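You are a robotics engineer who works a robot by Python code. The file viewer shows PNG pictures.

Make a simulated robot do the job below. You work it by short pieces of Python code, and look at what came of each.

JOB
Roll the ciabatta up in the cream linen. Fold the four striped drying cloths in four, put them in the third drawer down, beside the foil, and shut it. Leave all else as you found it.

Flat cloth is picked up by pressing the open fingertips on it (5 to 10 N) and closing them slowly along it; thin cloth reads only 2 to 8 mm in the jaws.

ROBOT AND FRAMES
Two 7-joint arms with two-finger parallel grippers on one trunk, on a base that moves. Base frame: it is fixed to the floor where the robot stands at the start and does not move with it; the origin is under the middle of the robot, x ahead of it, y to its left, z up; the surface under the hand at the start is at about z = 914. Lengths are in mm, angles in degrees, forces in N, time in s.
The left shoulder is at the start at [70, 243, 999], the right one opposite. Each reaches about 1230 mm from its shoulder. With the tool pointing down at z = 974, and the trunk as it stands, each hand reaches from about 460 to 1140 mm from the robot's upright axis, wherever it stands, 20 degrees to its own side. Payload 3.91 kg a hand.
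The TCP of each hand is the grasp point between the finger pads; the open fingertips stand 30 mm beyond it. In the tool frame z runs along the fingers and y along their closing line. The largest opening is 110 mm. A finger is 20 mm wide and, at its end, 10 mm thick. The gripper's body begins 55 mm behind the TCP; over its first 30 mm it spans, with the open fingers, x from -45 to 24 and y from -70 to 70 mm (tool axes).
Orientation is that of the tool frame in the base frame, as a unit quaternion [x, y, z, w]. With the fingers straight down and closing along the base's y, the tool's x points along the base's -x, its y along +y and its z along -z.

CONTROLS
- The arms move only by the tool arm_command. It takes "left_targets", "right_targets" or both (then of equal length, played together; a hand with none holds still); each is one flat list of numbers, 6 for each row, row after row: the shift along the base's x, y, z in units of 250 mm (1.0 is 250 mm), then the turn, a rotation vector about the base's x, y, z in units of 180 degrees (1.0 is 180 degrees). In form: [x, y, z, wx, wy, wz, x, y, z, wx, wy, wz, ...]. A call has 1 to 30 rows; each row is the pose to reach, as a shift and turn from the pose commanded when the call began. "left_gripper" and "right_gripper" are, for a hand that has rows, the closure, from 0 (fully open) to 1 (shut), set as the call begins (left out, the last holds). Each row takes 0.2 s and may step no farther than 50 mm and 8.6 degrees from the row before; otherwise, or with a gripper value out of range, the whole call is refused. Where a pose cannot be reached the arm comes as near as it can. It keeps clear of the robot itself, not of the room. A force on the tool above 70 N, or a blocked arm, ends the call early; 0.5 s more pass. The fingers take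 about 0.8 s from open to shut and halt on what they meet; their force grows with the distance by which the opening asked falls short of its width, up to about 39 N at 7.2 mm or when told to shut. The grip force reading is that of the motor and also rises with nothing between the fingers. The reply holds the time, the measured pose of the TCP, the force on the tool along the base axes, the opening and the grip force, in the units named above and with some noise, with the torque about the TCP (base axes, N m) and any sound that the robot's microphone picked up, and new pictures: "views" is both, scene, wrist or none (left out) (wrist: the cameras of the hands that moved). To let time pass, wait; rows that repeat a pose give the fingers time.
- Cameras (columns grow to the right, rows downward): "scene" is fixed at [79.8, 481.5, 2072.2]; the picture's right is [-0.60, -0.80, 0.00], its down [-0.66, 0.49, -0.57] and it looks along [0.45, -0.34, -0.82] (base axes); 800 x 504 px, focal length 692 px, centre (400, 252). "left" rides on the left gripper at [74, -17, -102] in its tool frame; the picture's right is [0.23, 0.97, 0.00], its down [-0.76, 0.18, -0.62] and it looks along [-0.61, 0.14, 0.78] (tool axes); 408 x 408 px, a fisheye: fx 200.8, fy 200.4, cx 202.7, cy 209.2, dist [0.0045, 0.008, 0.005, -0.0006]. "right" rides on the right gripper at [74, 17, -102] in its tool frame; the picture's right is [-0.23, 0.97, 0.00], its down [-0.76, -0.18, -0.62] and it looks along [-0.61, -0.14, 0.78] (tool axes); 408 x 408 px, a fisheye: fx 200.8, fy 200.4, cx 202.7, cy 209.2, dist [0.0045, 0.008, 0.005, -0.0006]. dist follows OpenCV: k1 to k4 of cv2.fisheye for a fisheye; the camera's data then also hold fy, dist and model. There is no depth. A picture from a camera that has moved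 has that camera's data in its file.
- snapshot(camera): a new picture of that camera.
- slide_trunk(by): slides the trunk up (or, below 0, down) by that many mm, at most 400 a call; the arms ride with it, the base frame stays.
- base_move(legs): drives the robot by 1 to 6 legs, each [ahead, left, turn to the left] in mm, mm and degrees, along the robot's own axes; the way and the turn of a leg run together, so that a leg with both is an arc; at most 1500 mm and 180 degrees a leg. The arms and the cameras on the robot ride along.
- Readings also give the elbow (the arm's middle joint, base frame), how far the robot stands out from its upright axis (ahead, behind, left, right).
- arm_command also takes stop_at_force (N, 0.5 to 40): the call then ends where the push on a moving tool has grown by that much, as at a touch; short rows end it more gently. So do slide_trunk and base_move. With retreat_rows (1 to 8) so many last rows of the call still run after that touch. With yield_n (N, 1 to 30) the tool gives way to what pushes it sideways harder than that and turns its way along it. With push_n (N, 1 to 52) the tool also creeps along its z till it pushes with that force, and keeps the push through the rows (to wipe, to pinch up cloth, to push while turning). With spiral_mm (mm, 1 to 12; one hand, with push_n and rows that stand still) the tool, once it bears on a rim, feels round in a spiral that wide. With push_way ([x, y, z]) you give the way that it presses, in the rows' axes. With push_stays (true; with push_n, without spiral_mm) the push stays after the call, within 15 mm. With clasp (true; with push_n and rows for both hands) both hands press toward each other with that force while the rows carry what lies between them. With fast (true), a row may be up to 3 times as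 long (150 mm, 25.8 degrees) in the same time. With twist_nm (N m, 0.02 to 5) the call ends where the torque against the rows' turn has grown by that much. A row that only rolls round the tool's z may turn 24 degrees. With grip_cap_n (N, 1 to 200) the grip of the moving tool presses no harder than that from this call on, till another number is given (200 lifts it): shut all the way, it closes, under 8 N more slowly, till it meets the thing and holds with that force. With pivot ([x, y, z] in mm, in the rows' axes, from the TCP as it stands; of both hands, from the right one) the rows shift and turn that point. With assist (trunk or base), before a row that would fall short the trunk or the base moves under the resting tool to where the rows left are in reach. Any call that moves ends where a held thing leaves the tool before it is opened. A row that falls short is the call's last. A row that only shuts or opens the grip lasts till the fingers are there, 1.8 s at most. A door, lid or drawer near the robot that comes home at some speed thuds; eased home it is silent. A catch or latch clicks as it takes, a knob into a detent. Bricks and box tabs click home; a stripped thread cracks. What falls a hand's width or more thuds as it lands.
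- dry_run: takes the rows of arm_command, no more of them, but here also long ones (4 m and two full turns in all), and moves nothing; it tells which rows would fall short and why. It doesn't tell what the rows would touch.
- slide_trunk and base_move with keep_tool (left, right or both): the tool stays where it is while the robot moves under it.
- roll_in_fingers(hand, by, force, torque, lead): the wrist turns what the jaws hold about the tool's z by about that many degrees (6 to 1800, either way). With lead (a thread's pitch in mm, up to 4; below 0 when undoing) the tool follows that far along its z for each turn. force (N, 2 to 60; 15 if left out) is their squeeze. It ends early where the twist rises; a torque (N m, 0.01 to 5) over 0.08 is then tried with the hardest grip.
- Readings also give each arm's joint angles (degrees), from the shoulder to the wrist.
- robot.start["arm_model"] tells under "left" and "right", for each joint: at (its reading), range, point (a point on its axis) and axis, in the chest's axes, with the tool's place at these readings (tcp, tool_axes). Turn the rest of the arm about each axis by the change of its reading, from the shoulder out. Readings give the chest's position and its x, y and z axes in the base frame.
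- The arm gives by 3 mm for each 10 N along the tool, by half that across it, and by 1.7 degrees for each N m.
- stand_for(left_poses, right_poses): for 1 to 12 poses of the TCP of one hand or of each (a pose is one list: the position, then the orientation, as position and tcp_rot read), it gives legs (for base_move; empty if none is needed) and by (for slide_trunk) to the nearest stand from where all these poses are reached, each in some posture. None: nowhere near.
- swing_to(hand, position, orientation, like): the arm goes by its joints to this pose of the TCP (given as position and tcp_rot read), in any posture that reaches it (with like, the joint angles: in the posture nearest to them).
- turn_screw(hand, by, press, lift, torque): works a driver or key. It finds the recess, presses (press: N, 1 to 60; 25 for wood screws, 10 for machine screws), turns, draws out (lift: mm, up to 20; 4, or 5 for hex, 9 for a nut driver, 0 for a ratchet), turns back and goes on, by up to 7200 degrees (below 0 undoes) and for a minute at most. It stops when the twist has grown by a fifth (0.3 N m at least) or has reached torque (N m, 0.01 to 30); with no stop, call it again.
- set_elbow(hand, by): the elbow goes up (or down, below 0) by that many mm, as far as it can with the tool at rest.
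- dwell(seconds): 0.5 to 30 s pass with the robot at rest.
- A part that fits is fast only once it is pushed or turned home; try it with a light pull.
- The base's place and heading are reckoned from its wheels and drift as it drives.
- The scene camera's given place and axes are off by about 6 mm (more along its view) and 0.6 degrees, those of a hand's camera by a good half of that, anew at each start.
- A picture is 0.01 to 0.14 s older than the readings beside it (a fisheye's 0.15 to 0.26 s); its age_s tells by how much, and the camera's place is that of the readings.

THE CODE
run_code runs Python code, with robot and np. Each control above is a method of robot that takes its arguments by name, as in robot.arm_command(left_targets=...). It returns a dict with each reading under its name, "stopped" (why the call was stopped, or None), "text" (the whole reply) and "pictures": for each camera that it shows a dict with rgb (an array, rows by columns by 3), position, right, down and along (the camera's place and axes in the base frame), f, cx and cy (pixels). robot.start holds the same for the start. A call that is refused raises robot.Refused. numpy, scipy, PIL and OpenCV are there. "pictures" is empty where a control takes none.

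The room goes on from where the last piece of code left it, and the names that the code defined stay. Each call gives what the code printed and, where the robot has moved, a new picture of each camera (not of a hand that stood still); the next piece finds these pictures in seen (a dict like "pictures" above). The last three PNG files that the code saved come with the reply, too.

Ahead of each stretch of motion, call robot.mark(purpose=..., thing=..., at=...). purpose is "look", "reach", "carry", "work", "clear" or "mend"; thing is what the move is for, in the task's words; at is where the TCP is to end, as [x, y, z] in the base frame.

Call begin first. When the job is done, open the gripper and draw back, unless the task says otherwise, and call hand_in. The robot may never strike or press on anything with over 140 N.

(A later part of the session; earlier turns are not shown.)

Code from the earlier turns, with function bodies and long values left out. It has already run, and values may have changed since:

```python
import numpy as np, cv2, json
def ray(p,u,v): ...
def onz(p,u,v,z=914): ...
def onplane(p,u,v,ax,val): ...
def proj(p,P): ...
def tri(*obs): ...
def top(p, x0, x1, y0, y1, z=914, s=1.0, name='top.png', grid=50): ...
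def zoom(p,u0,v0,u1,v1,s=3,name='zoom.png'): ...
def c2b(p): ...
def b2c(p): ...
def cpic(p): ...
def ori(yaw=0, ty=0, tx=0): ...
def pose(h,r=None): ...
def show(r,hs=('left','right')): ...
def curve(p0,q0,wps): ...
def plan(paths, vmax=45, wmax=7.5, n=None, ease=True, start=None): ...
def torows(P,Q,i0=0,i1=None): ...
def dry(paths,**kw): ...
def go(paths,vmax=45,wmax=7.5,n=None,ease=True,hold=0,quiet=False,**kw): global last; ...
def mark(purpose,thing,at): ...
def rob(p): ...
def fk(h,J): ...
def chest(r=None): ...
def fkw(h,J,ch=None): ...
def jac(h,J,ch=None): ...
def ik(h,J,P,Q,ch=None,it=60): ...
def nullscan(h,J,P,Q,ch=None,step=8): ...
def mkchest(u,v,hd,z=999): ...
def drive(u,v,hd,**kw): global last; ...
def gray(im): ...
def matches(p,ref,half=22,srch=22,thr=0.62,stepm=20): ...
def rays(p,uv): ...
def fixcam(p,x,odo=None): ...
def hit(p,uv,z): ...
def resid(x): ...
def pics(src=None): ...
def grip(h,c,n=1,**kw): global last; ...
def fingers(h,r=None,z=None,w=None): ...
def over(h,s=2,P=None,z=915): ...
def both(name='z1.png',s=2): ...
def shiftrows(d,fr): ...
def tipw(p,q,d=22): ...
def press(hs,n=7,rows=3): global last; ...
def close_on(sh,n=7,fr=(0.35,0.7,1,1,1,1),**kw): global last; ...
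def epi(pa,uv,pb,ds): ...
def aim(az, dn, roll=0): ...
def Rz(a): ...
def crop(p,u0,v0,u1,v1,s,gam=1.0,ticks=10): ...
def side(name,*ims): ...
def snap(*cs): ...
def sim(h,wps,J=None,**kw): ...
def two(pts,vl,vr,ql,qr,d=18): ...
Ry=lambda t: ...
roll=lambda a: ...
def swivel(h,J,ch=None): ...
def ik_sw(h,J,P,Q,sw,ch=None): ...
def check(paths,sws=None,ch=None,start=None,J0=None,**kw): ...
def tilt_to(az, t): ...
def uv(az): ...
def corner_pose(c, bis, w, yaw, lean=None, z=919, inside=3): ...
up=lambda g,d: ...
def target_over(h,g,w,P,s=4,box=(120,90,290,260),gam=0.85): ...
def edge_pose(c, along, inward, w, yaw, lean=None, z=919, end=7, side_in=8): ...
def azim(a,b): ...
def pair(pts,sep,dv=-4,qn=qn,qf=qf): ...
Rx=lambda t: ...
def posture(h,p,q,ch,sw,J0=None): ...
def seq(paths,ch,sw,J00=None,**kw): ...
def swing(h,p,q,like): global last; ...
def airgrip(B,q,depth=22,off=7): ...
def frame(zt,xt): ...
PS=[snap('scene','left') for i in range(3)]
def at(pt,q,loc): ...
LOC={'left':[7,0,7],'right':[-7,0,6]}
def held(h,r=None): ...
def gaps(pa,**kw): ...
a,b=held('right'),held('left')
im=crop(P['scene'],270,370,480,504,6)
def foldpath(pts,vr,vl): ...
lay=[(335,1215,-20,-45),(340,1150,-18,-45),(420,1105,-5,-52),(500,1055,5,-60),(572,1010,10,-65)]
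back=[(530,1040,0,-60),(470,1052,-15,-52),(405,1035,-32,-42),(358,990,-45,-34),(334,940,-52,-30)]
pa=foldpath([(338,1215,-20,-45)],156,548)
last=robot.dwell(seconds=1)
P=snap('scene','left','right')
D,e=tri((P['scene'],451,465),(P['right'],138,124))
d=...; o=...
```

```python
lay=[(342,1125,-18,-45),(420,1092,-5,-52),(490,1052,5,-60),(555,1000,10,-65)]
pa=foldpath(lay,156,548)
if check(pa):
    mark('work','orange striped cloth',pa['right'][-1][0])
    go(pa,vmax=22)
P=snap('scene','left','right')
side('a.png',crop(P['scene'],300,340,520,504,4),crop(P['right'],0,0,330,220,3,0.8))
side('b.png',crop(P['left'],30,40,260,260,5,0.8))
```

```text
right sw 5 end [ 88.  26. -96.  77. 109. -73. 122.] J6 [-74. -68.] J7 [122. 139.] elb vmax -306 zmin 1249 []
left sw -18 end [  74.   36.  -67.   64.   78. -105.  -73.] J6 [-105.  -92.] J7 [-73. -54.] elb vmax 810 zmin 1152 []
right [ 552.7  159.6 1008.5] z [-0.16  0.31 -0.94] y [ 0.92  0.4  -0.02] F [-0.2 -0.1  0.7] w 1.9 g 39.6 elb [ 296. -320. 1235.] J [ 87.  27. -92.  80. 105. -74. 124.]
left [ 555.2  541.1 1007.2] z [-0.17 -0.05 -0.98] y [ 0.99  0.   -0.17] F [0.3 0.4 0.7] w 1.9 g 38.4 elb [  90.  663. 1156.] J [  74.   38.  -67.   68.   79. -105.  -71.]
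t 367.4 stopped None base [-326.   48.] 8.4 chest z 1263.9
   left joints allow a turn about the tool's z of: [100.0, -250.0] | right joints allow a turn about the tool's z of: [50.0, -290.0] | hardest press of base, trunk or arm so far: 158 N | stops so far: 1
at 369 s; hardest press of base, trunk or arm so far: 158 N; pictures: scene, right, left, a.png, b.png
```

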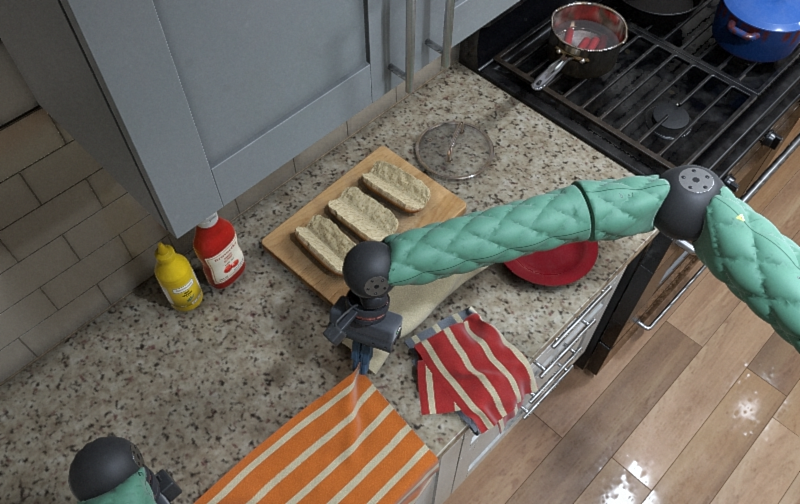

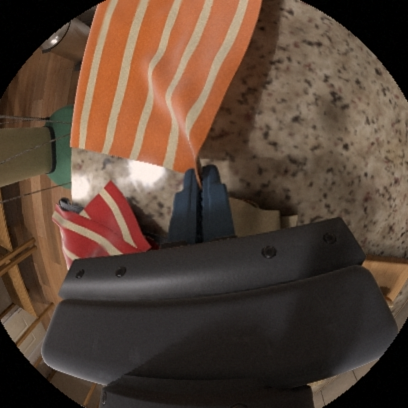

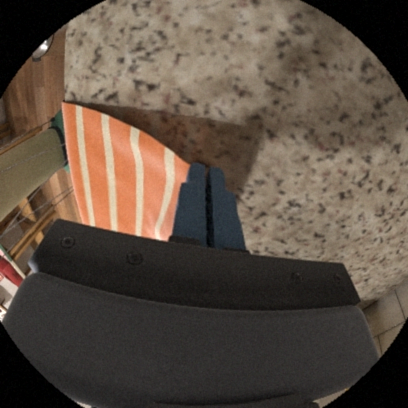

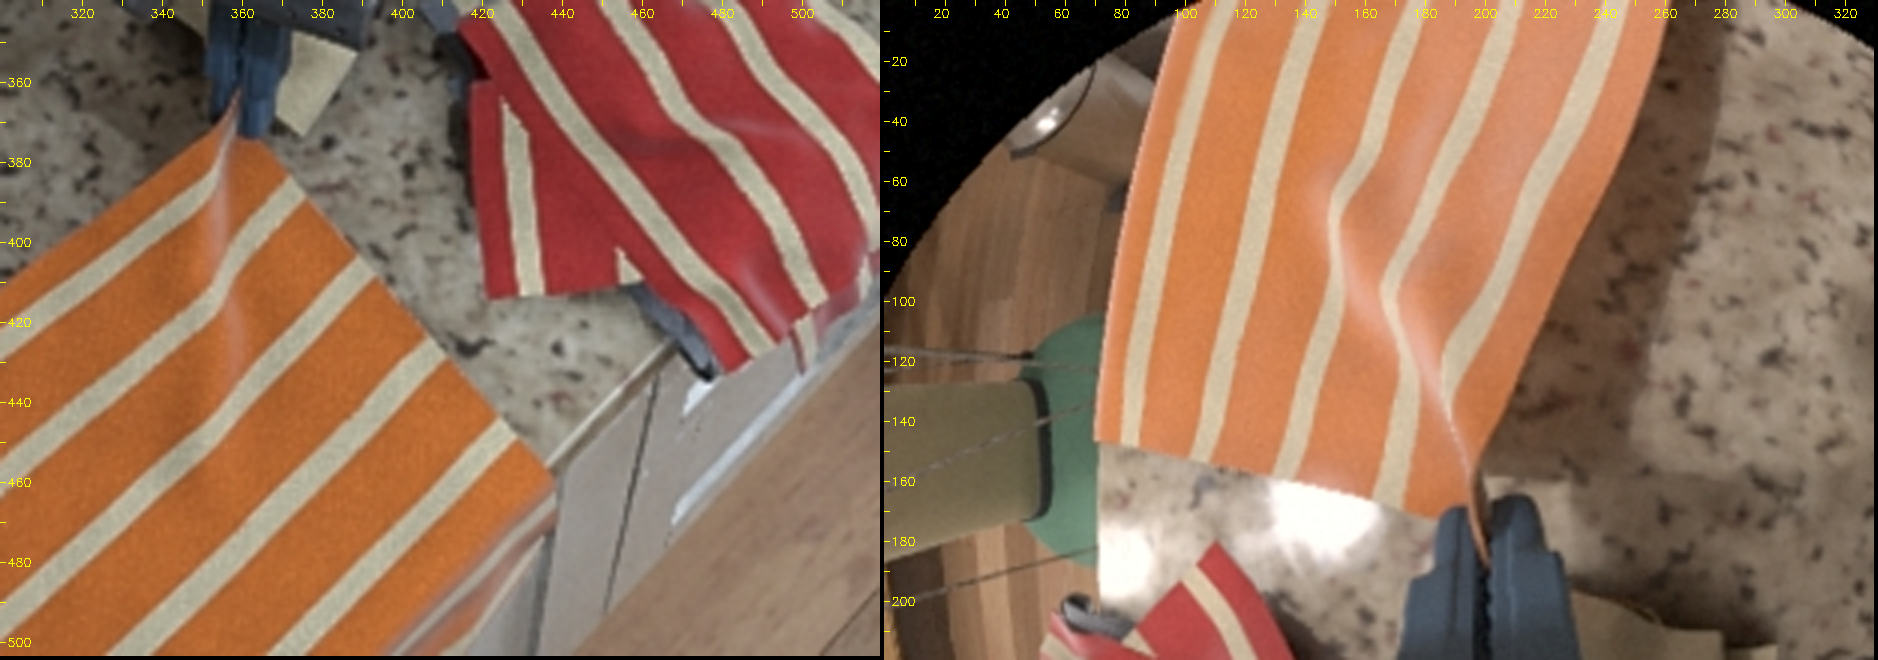

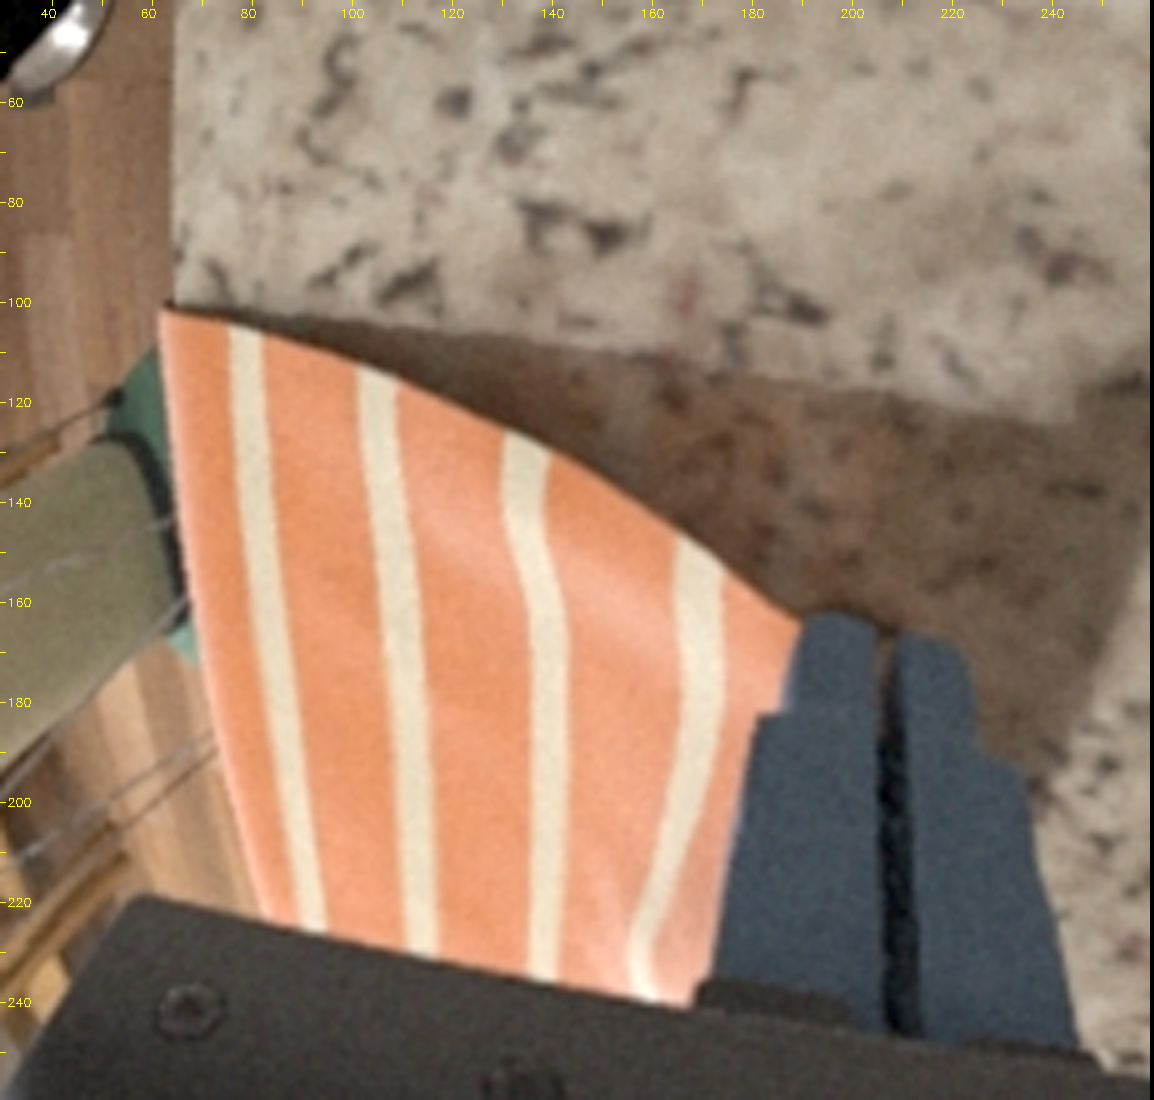

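```python
for px in [(426,446),(408.5,427),(390.5,406.5),(373,387),(438,458),(370,504),(330,500)]:
    print('scene',px,onz(P['scene'],*px,z=917).round())
for px in [(82,148),(106.5,153),(134,159),(168,167),(70,146),(71,180)]: print('right',px,onz(P['right'],*px,z=917).round())
for px in [(79,104.5),(105,113),(62,102),(64,80)]: print('left',px,onz(P['left'],*px,z=917).round())
for a,b in [((426,446),(82,148)),((408.5,427),(106.5,153)),((390.5,406.5),(134,159)),((373,387),(168,167))]: print(tri((P['scene'],*a),(P['right'],*b)))
print(held('right'),held('left'))
side('a.png',crop(P['scene'],390,430,470,504,12))
```

```text
scene (426, 446) [392. 166. 917.]
scene (408.5, 427) [436. 163. 917.]
scene (390.5, 406.5) [484. 160. 917.]
scene (373, 387) [533. 156. 917.]
scene (438, 458) [363. 166. 917.]
scene (370, 504) [389. 299. 917.]
scene (330, 500) [439. 341. 917.]
right (82, 148) [387. 166. 917.]
right (106.5, 153) [426. 164. 917.]
right (134, 159) [464. 162. 917.]
right (168, 167) [505. 160. 917.]
right (70, 146) [365. 167. 917.]
right (71, 180) [369. 121. 917.]
left (79, 104.5) [391. 556. 917.]
left (105, 113) [430. 550. 917.]
left (62, 102) [362. 556. 917.]
left (64, 80) [366. 584. 917.]
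(array([390.6, 166.8, 921.9]), [0.1, 0.1])
(array([433.2, 166. , 928.6]), [0.3, 0.3])
(array([476.4, 166.8, 945. ]), [0.3, 0.3])
(array([517.1, 168.4, 963.7]), [0.6, 0.6])
[ 554.35814341  155.41147971 1000.44131447] [554.00114804 547.77624925 999.97875987]
at 369 s; hardest press of base, trunk or arm so far: 158 N; pictures: a.png
```

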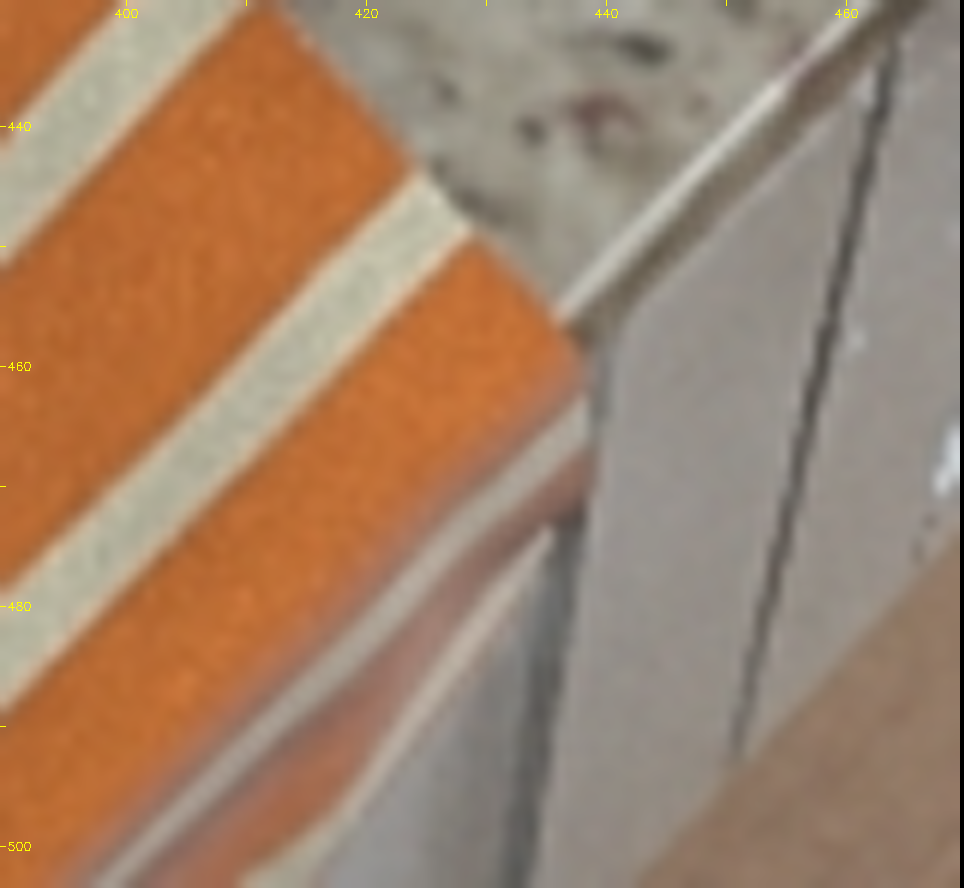

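```python
back=[(591,1000,10,-65),(545,1040,2,-60),(474,1058,-14,-52),(405,1039,-32,-42),(358,994,-45,-34),(333,940,-52,-30)]
pa=foldpath(back,157,549)
ok=check(pa); check({'right':pa['right']},sws=(12,20))
if ok:
    mark('work','orange striped cloth',pa['right'][-1][0])
    go({h:w[:1] for h,w in pa.items()},vmax=15,quiet=True)
    go({h:w[1:] for h,w in pa.items()},vmax=24,wmax=6)
P=snap('scene','left','right')
side('a.png',crop(P['scene'],300,340,520,504,4),crop(P['right'],70,0,400,220,3,0.8))
side('b.png',crop(P['left'],120,40,350,260,5,0.8))
```

```text
right sw 1 end [  80.   35. -101.  125.   32.  -72.  134.] J6 [-76. -67.] J7 [119. 134.] elb vmax -292 zmin 1174 []
left sw -18 end [ 15.  64. -26. 122.  35. -51. -51.] J6 [-105.  -51.] J7 [-76. -51.] elb vmax 798 zmin 1025 []
right sw 12 end [  90.   32. -113.  125.   33.  -66.  143.] J6 [-75. -59.] J7 [118. 143.] elb vmax -291 zmin 1229 []
right sw 20 end [  97.   29. -120.  125.   34.  -62.  150.] J6 [-75. -52.] J7 [117. 150.] elb vmax -288 zmin 1229 []
right [324.5 158.  942.1] z [ 0.57  0.31 -0.76] y [0.24 0.82 0.52] F [0.5 0.8 0. ] w 1.9 g 39.0 elb [ 276. -380. 1234.] J [  88.   33. -109.  125.   33.  -68.  141.]
left [328.3 542.3 944.7] z [ 0.79 -0.05 -0.62] y [ 0.62 -0.    0.79] F [ 0.6 -1.2  0.8] w 1.9 g 39.5 elb [-240.  824. 1147.] J [ 42.  74. -60. 122.  30. -43. -34.]
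t 375.5 stopped None base [-326.   48.] 8.4 chest z 1265.9
   left joints allow a turn about the tool's z of: [150.0, -290.0] | right joints allow a turn about the tool's z of: [110.0, -350.0] | hardest press of base, trunk or arm so far: 158 N | stops so far: 1
at 376 s; hardest press of base, trunk or arm so far: 158 N; pictures: scene, right, left, a.png, b.png
```

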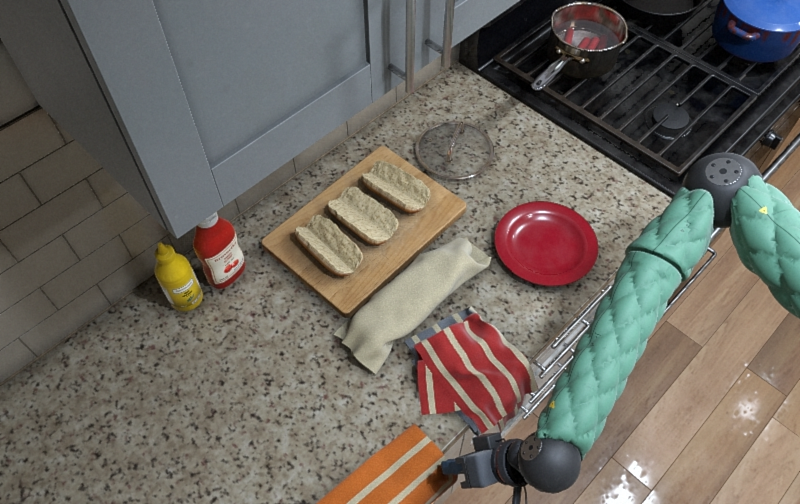

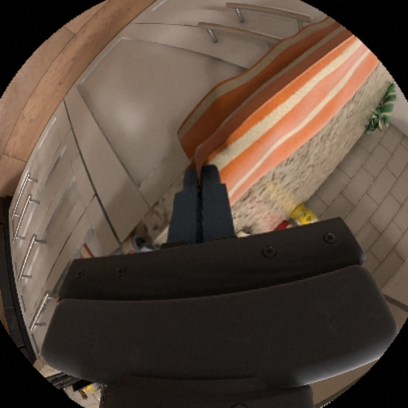

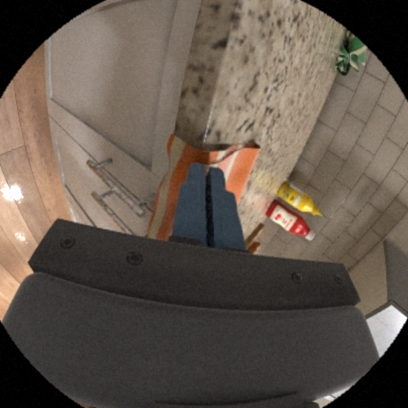

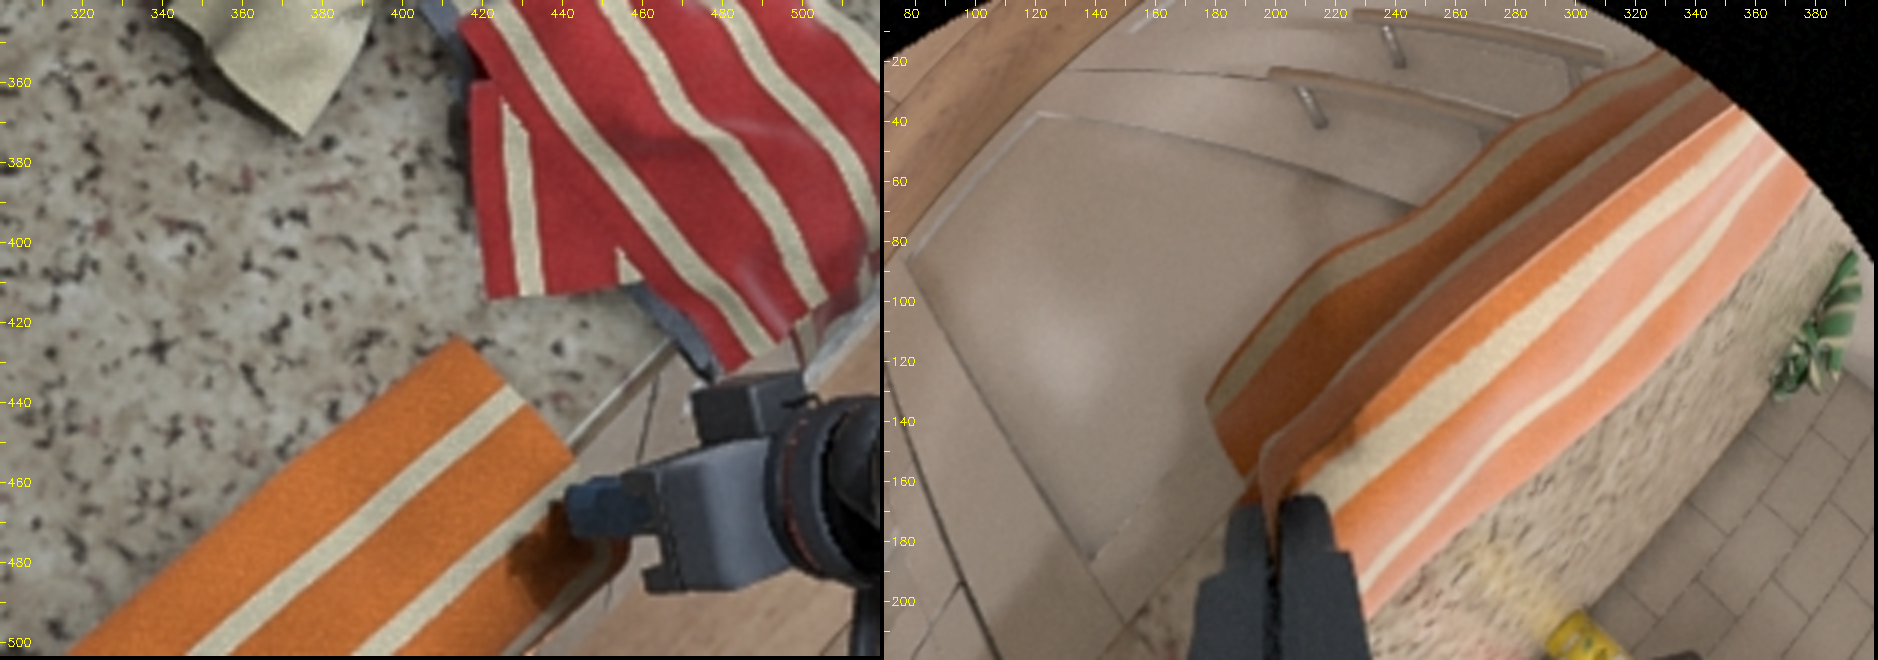

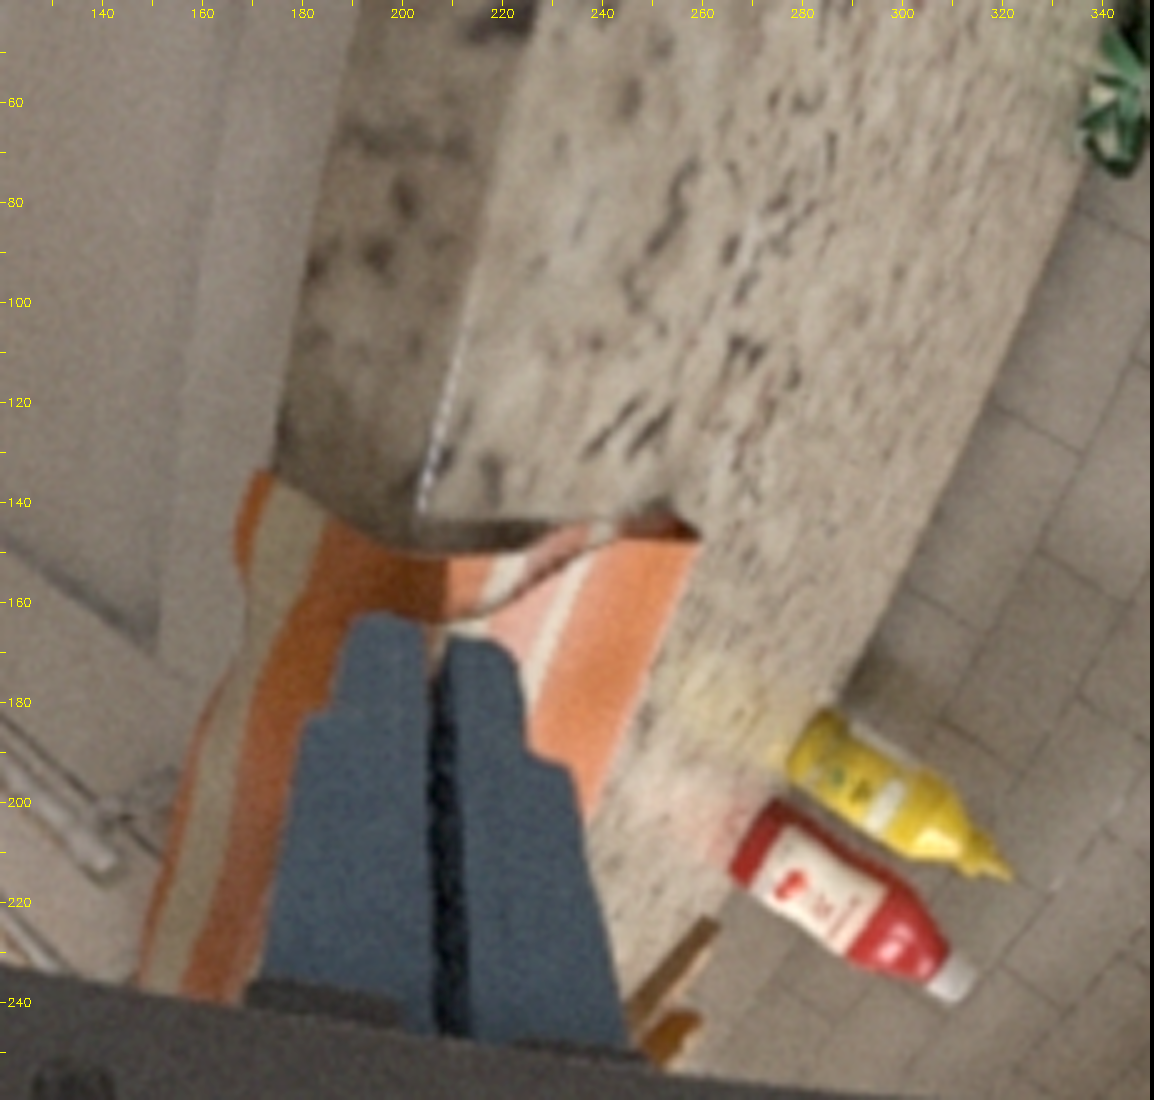

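```python
for px in [(414,424),(428,438),(440,462),(443,454),(320,502)]:
    print('scene',px,[onz(P['scene'],*px,z=z).round().tolist() for z in (920,935)])
def onv(p,u,v,V):
    o,d=ray(p,u,v); return o+d*(V-o[1])/d[1]
def onu(p,u,v,U):
    o,d=ray(p,u,v); return o+d*(U-o[0])/d[0]
for px in [(172,134),(180,139),(200,150),(222,151),(240,145),(250,142),(260,147),(238,149),(216,164),(203,142)]:
    print('left',px,[onv(P['left'],*px,V).round().tolist() for V in (548,556)])
for px in [(177,134),(180,139),(195,155),(232,204)]:
    print('right',px,[onv(P['right'],*px,V).round().tolist() for V in (160,170)])
print(held('right'),held('left'))
side('a.png',crop(P['left'],150,120,280,200,12,0.8))
side('b.png',crop(P['right'],160,100,280,230,9,0.7))
```

```text
scene (414, 424) [[432.0, 154.0, 920.0], [429.0, 158.0, 935.0]]
scene (428, 438) [[398.0, 154.0, 920.0], [395.0, 158.0, 935.0]]
scene (440, 462) [[356.0, 169.0, 920.0], [353.0, 173.0, 935.0]]
scene (443, 454) [[361.0, 156.0, 920.0], [359.0, 160.0, 935.0]]
scene (320, 502) [[447.0, 355.0, 920.0], [443.0, 356.0, 935.0]]
left (172, 134) [[375.0, 548.0, 870.0], [360.0, 556.0, 884.0]]
left (180, 139) [[373.0, 548.0, 882.0], [359.0, 556.0, 895.0]]
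left (200, 150) [[373.0, 548.0, 906.0], [358.0, 556.0, 916.0]]
left (222, 151) [[391.0, 548.0, 916.0], [374.0, 556.0, 925.0]]
left (240, 145) [[423.0, 548.0, 916.0], [403.0, 556.0, 925.0]]
left (250, 142) [[446.0, 548.0, 917.0], [423.0, 556.0, 925.0]]
left (260, 147) [[447.0, 548.0, 929.0], [423.0, 556.0, 936.0]]
left (238, 149) [[412.0, 548.0, 921.0], [393.0, 556.0, 929.0]]
left (216, 164) [[366.0, 548.0, 927.0], [352.0, 556.0, 935.0]]
left (203, 142) [[389.0, 548.0, 896.0], [372.0, 556.0, 907.0]]
right (177, 134) [[-233.0, 160.0, 1460.0], [85.0, 170.0, 1132.0]]
right (180, 139) [[-526.0, 160.0, 1720.0], [1.0, 170.0, 1206.0]]
right (195, 155) [[-1841.0, 160.0, 2608.0], [-375.0, 170.0, 1460.0]]
right (232, 204) [[512.0, 160.0, 886.0], [298.0, 170.0, 968.0]]
[333.42516672 156.51259013 940.29604937] [334.13489368 548.89081965 940.16564534]
at 376 s; hardest press of base, trunk or arm so far: 158 N; pictures: a.png, b.png
```

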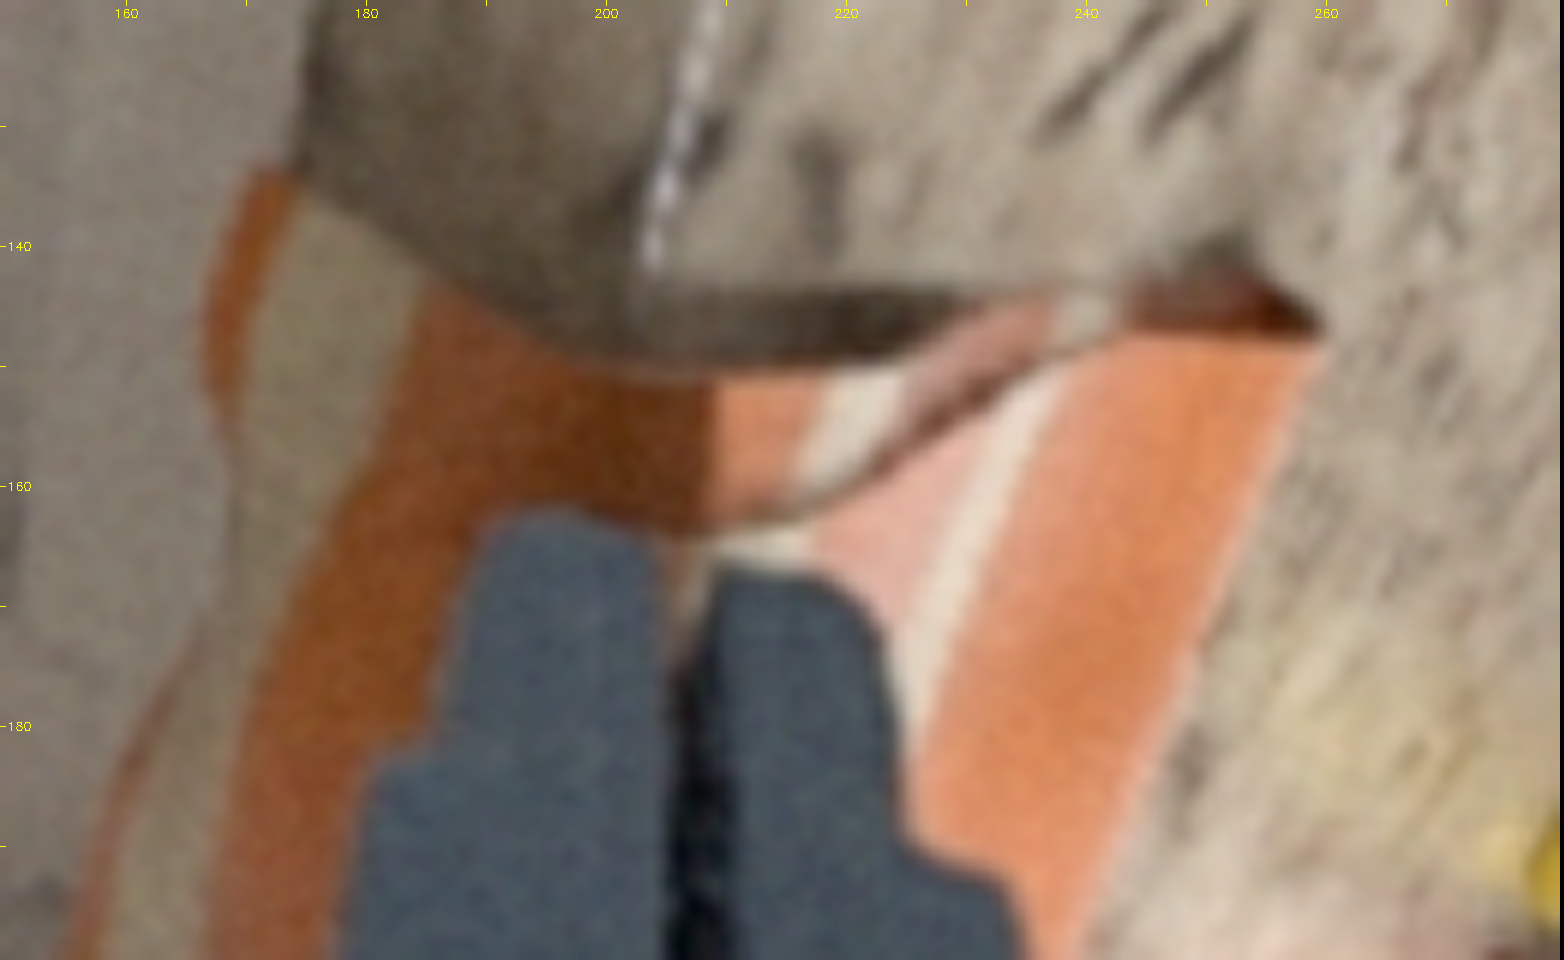

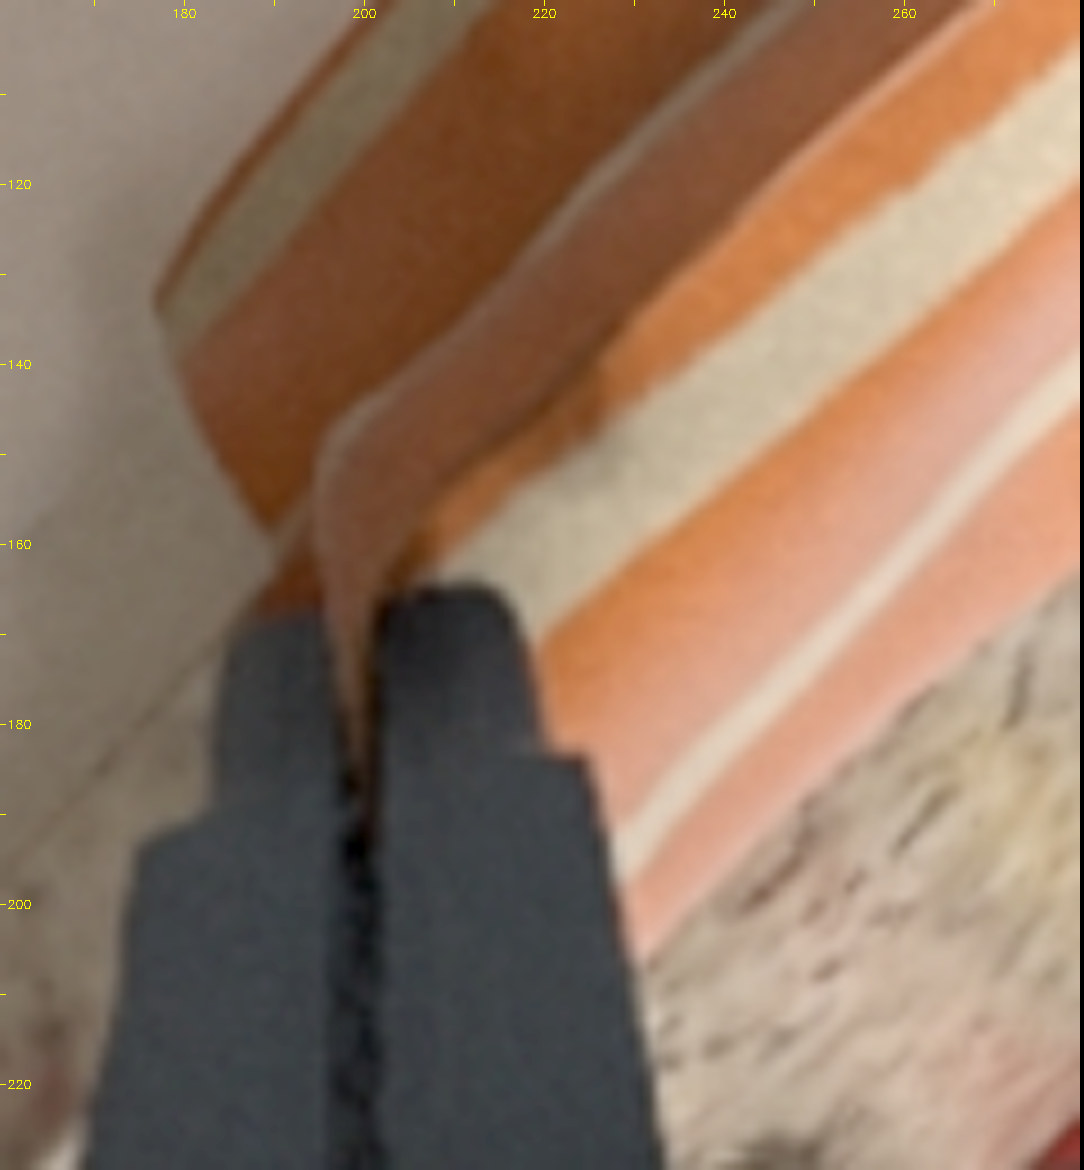

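```python
side('a.png',crop(PS[-1]['left'],180,80,300,200,9,0.6),crop(PS[-1]['scene'],335,255,435,445,5))
side('b.png',crop(P['scene'],380,410,470,504,11,0.7))
```

```text
at 376 s; hardest press of base, trunk or arm so far: 158 N; pictures: a.png, b.png
```

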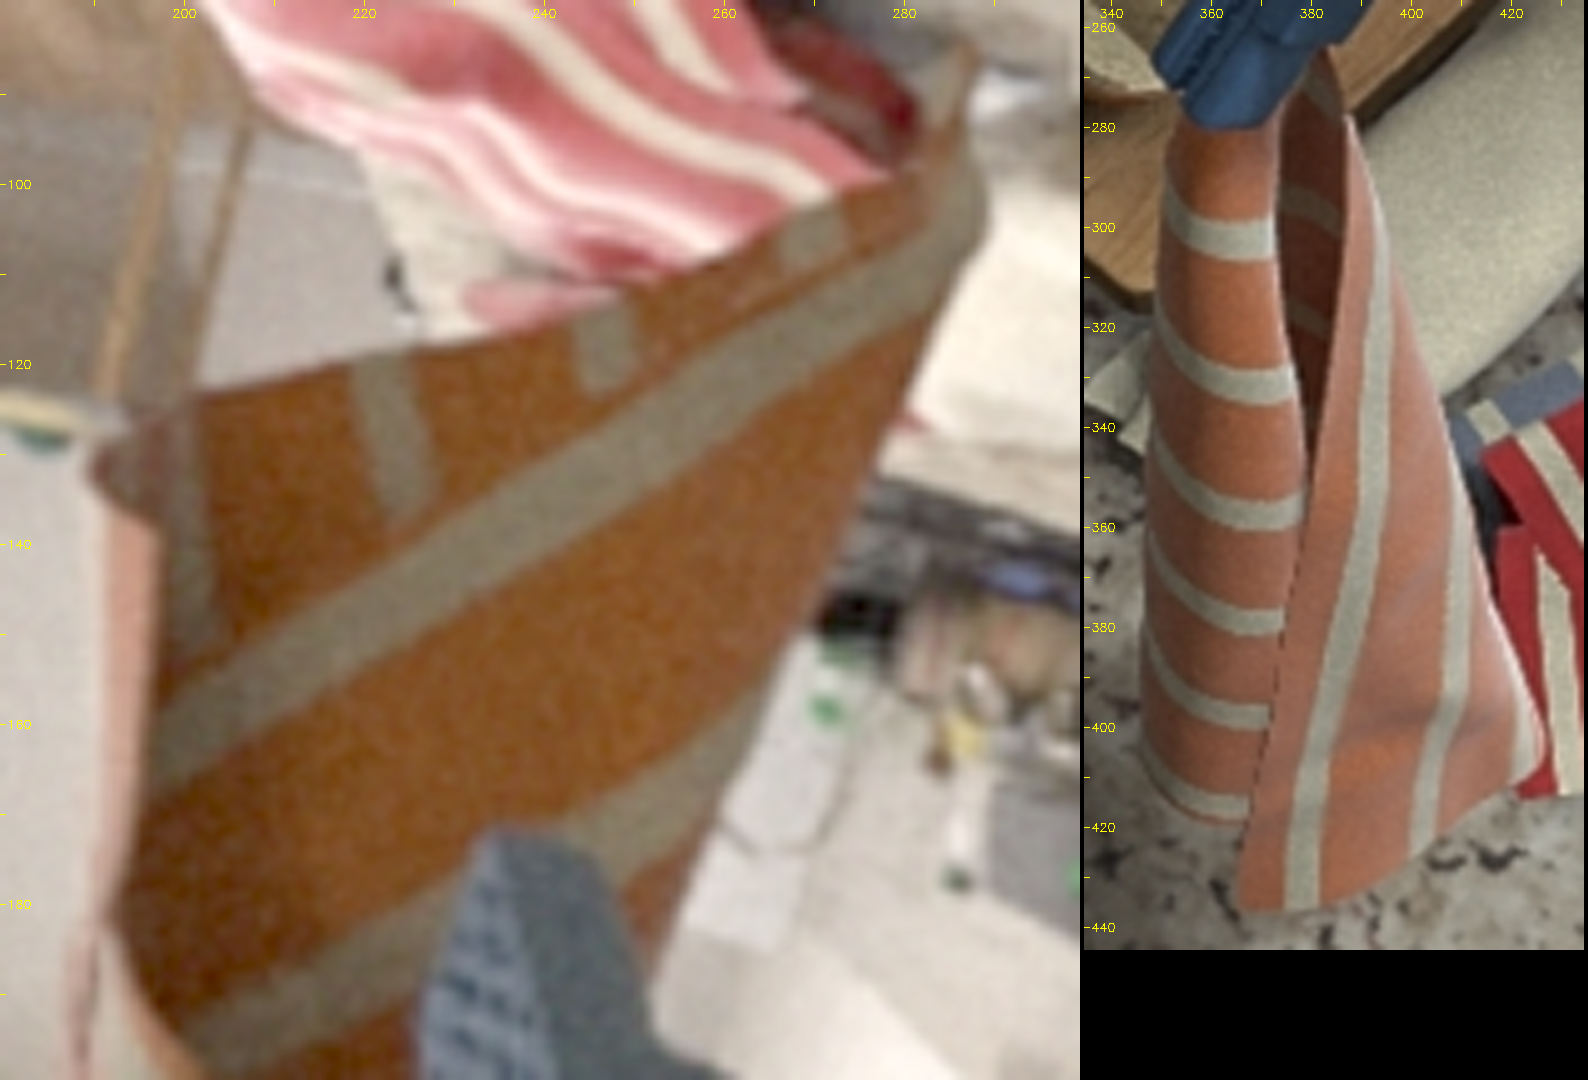

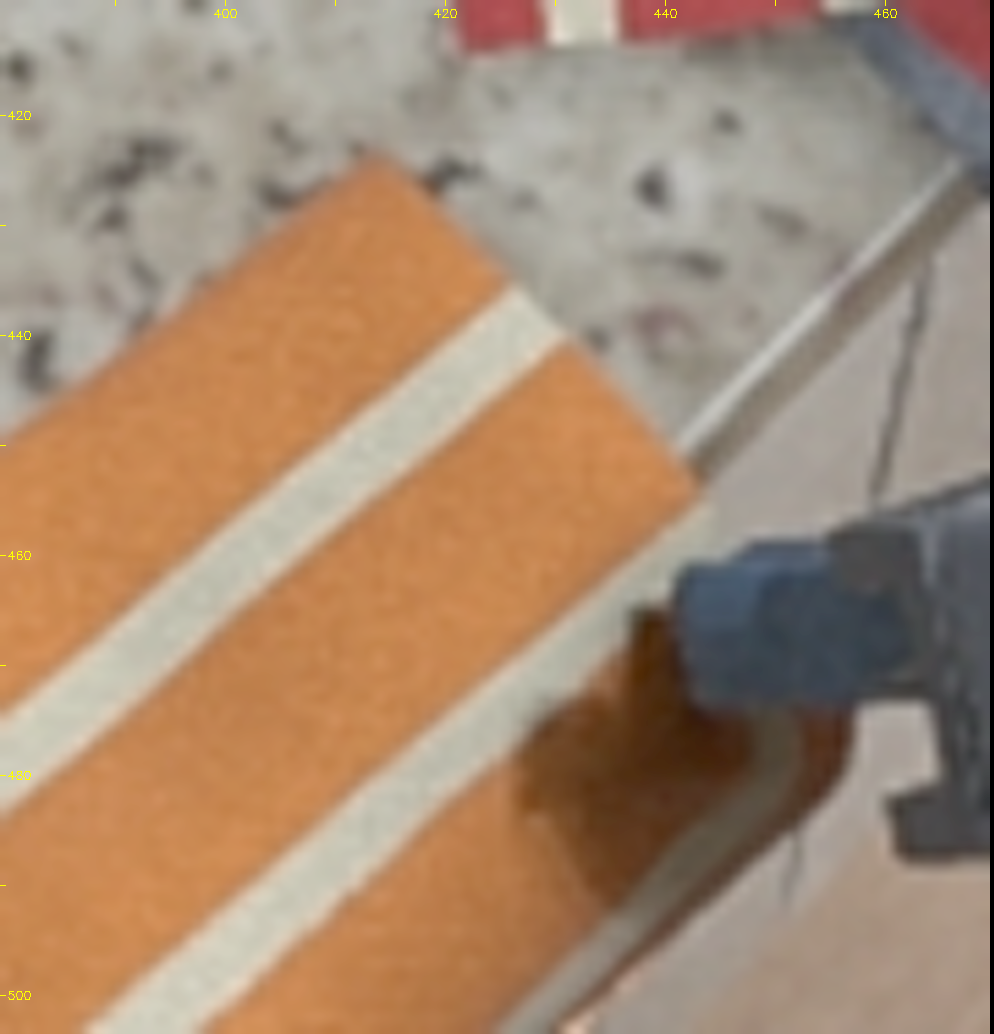

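```python
def shiftr(pa,ds): 
    return {'right':[(p+[d,0,0],q) for (p,q),d in zip(pa['right'],ds)],'left':pa['left']}
fw=[(375,985,-40,-36),(440,1020,-20,-48),(520,1020,0,-60),(593,998,10,-65)]
pa=shiftr(foldpath(fw,157,549),[0,2,5,8])
if check(pa):
    mark('mend','orange striped cloth',pa['right'][-1][0])
    go(pa,vmax=26,wmax=6.5)
P=snap('scene','left','right')
side('a.png',crop(P['scene'],300,340,520,504,4),crop(P['right'],0,0,330,220,3,0.8))
side('b.png',crop(P['left'],30,40,260,260,5,0.8))
```

```text
right sw 9 end [  90.   22. -100.   68.  114.  -72.  115.] J6 [-72. -59.] J7 [115. 141.] elb vmax -271 zmin 1233 []
left sw -1 end [ 85.  33. -89.  54.  92. -96. -77.] J6 [-96. -43.] J7 [-77. -34.] elb vmax 826 zmin 1140 []
right [ 599.2  161.7 1006.3] z [-0.17  0.3  -0.94] y [ 0.91  0.41 -0.03] F [ 0.1 -0.1  0.4] w 1.9 g 38.7 elb [ 304. -288. 1240.] J [ 87.  23. -93.  70. 107. -76. 118.]
left [ 592.9  541.8 1005. ] z [-0.17 -0.05 -0.98] y [ 0.99 -0.   -0.17] F [-0.1  0.4  0.7] w 1.9 g 38.9 elb [ 120.  632. 1169.] J [  76.   34.  -69.   59.   78. -104.  -75.]
t 380.0 stopped None base [-326.   48.] 8.4 chest z 1265.1
   left joints allow a turn about the tool's z of: [90.0, -250.0] | right joints allow a turn about the tool's z of: [60.0, -290.0] | hardest press of base, trunk or arm so far: 158 N | stops so far: 1
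at 380 s; hardest press of base, trunk or arm so far: 158 N; pictures: scene, right, left, a.png, b.png
```

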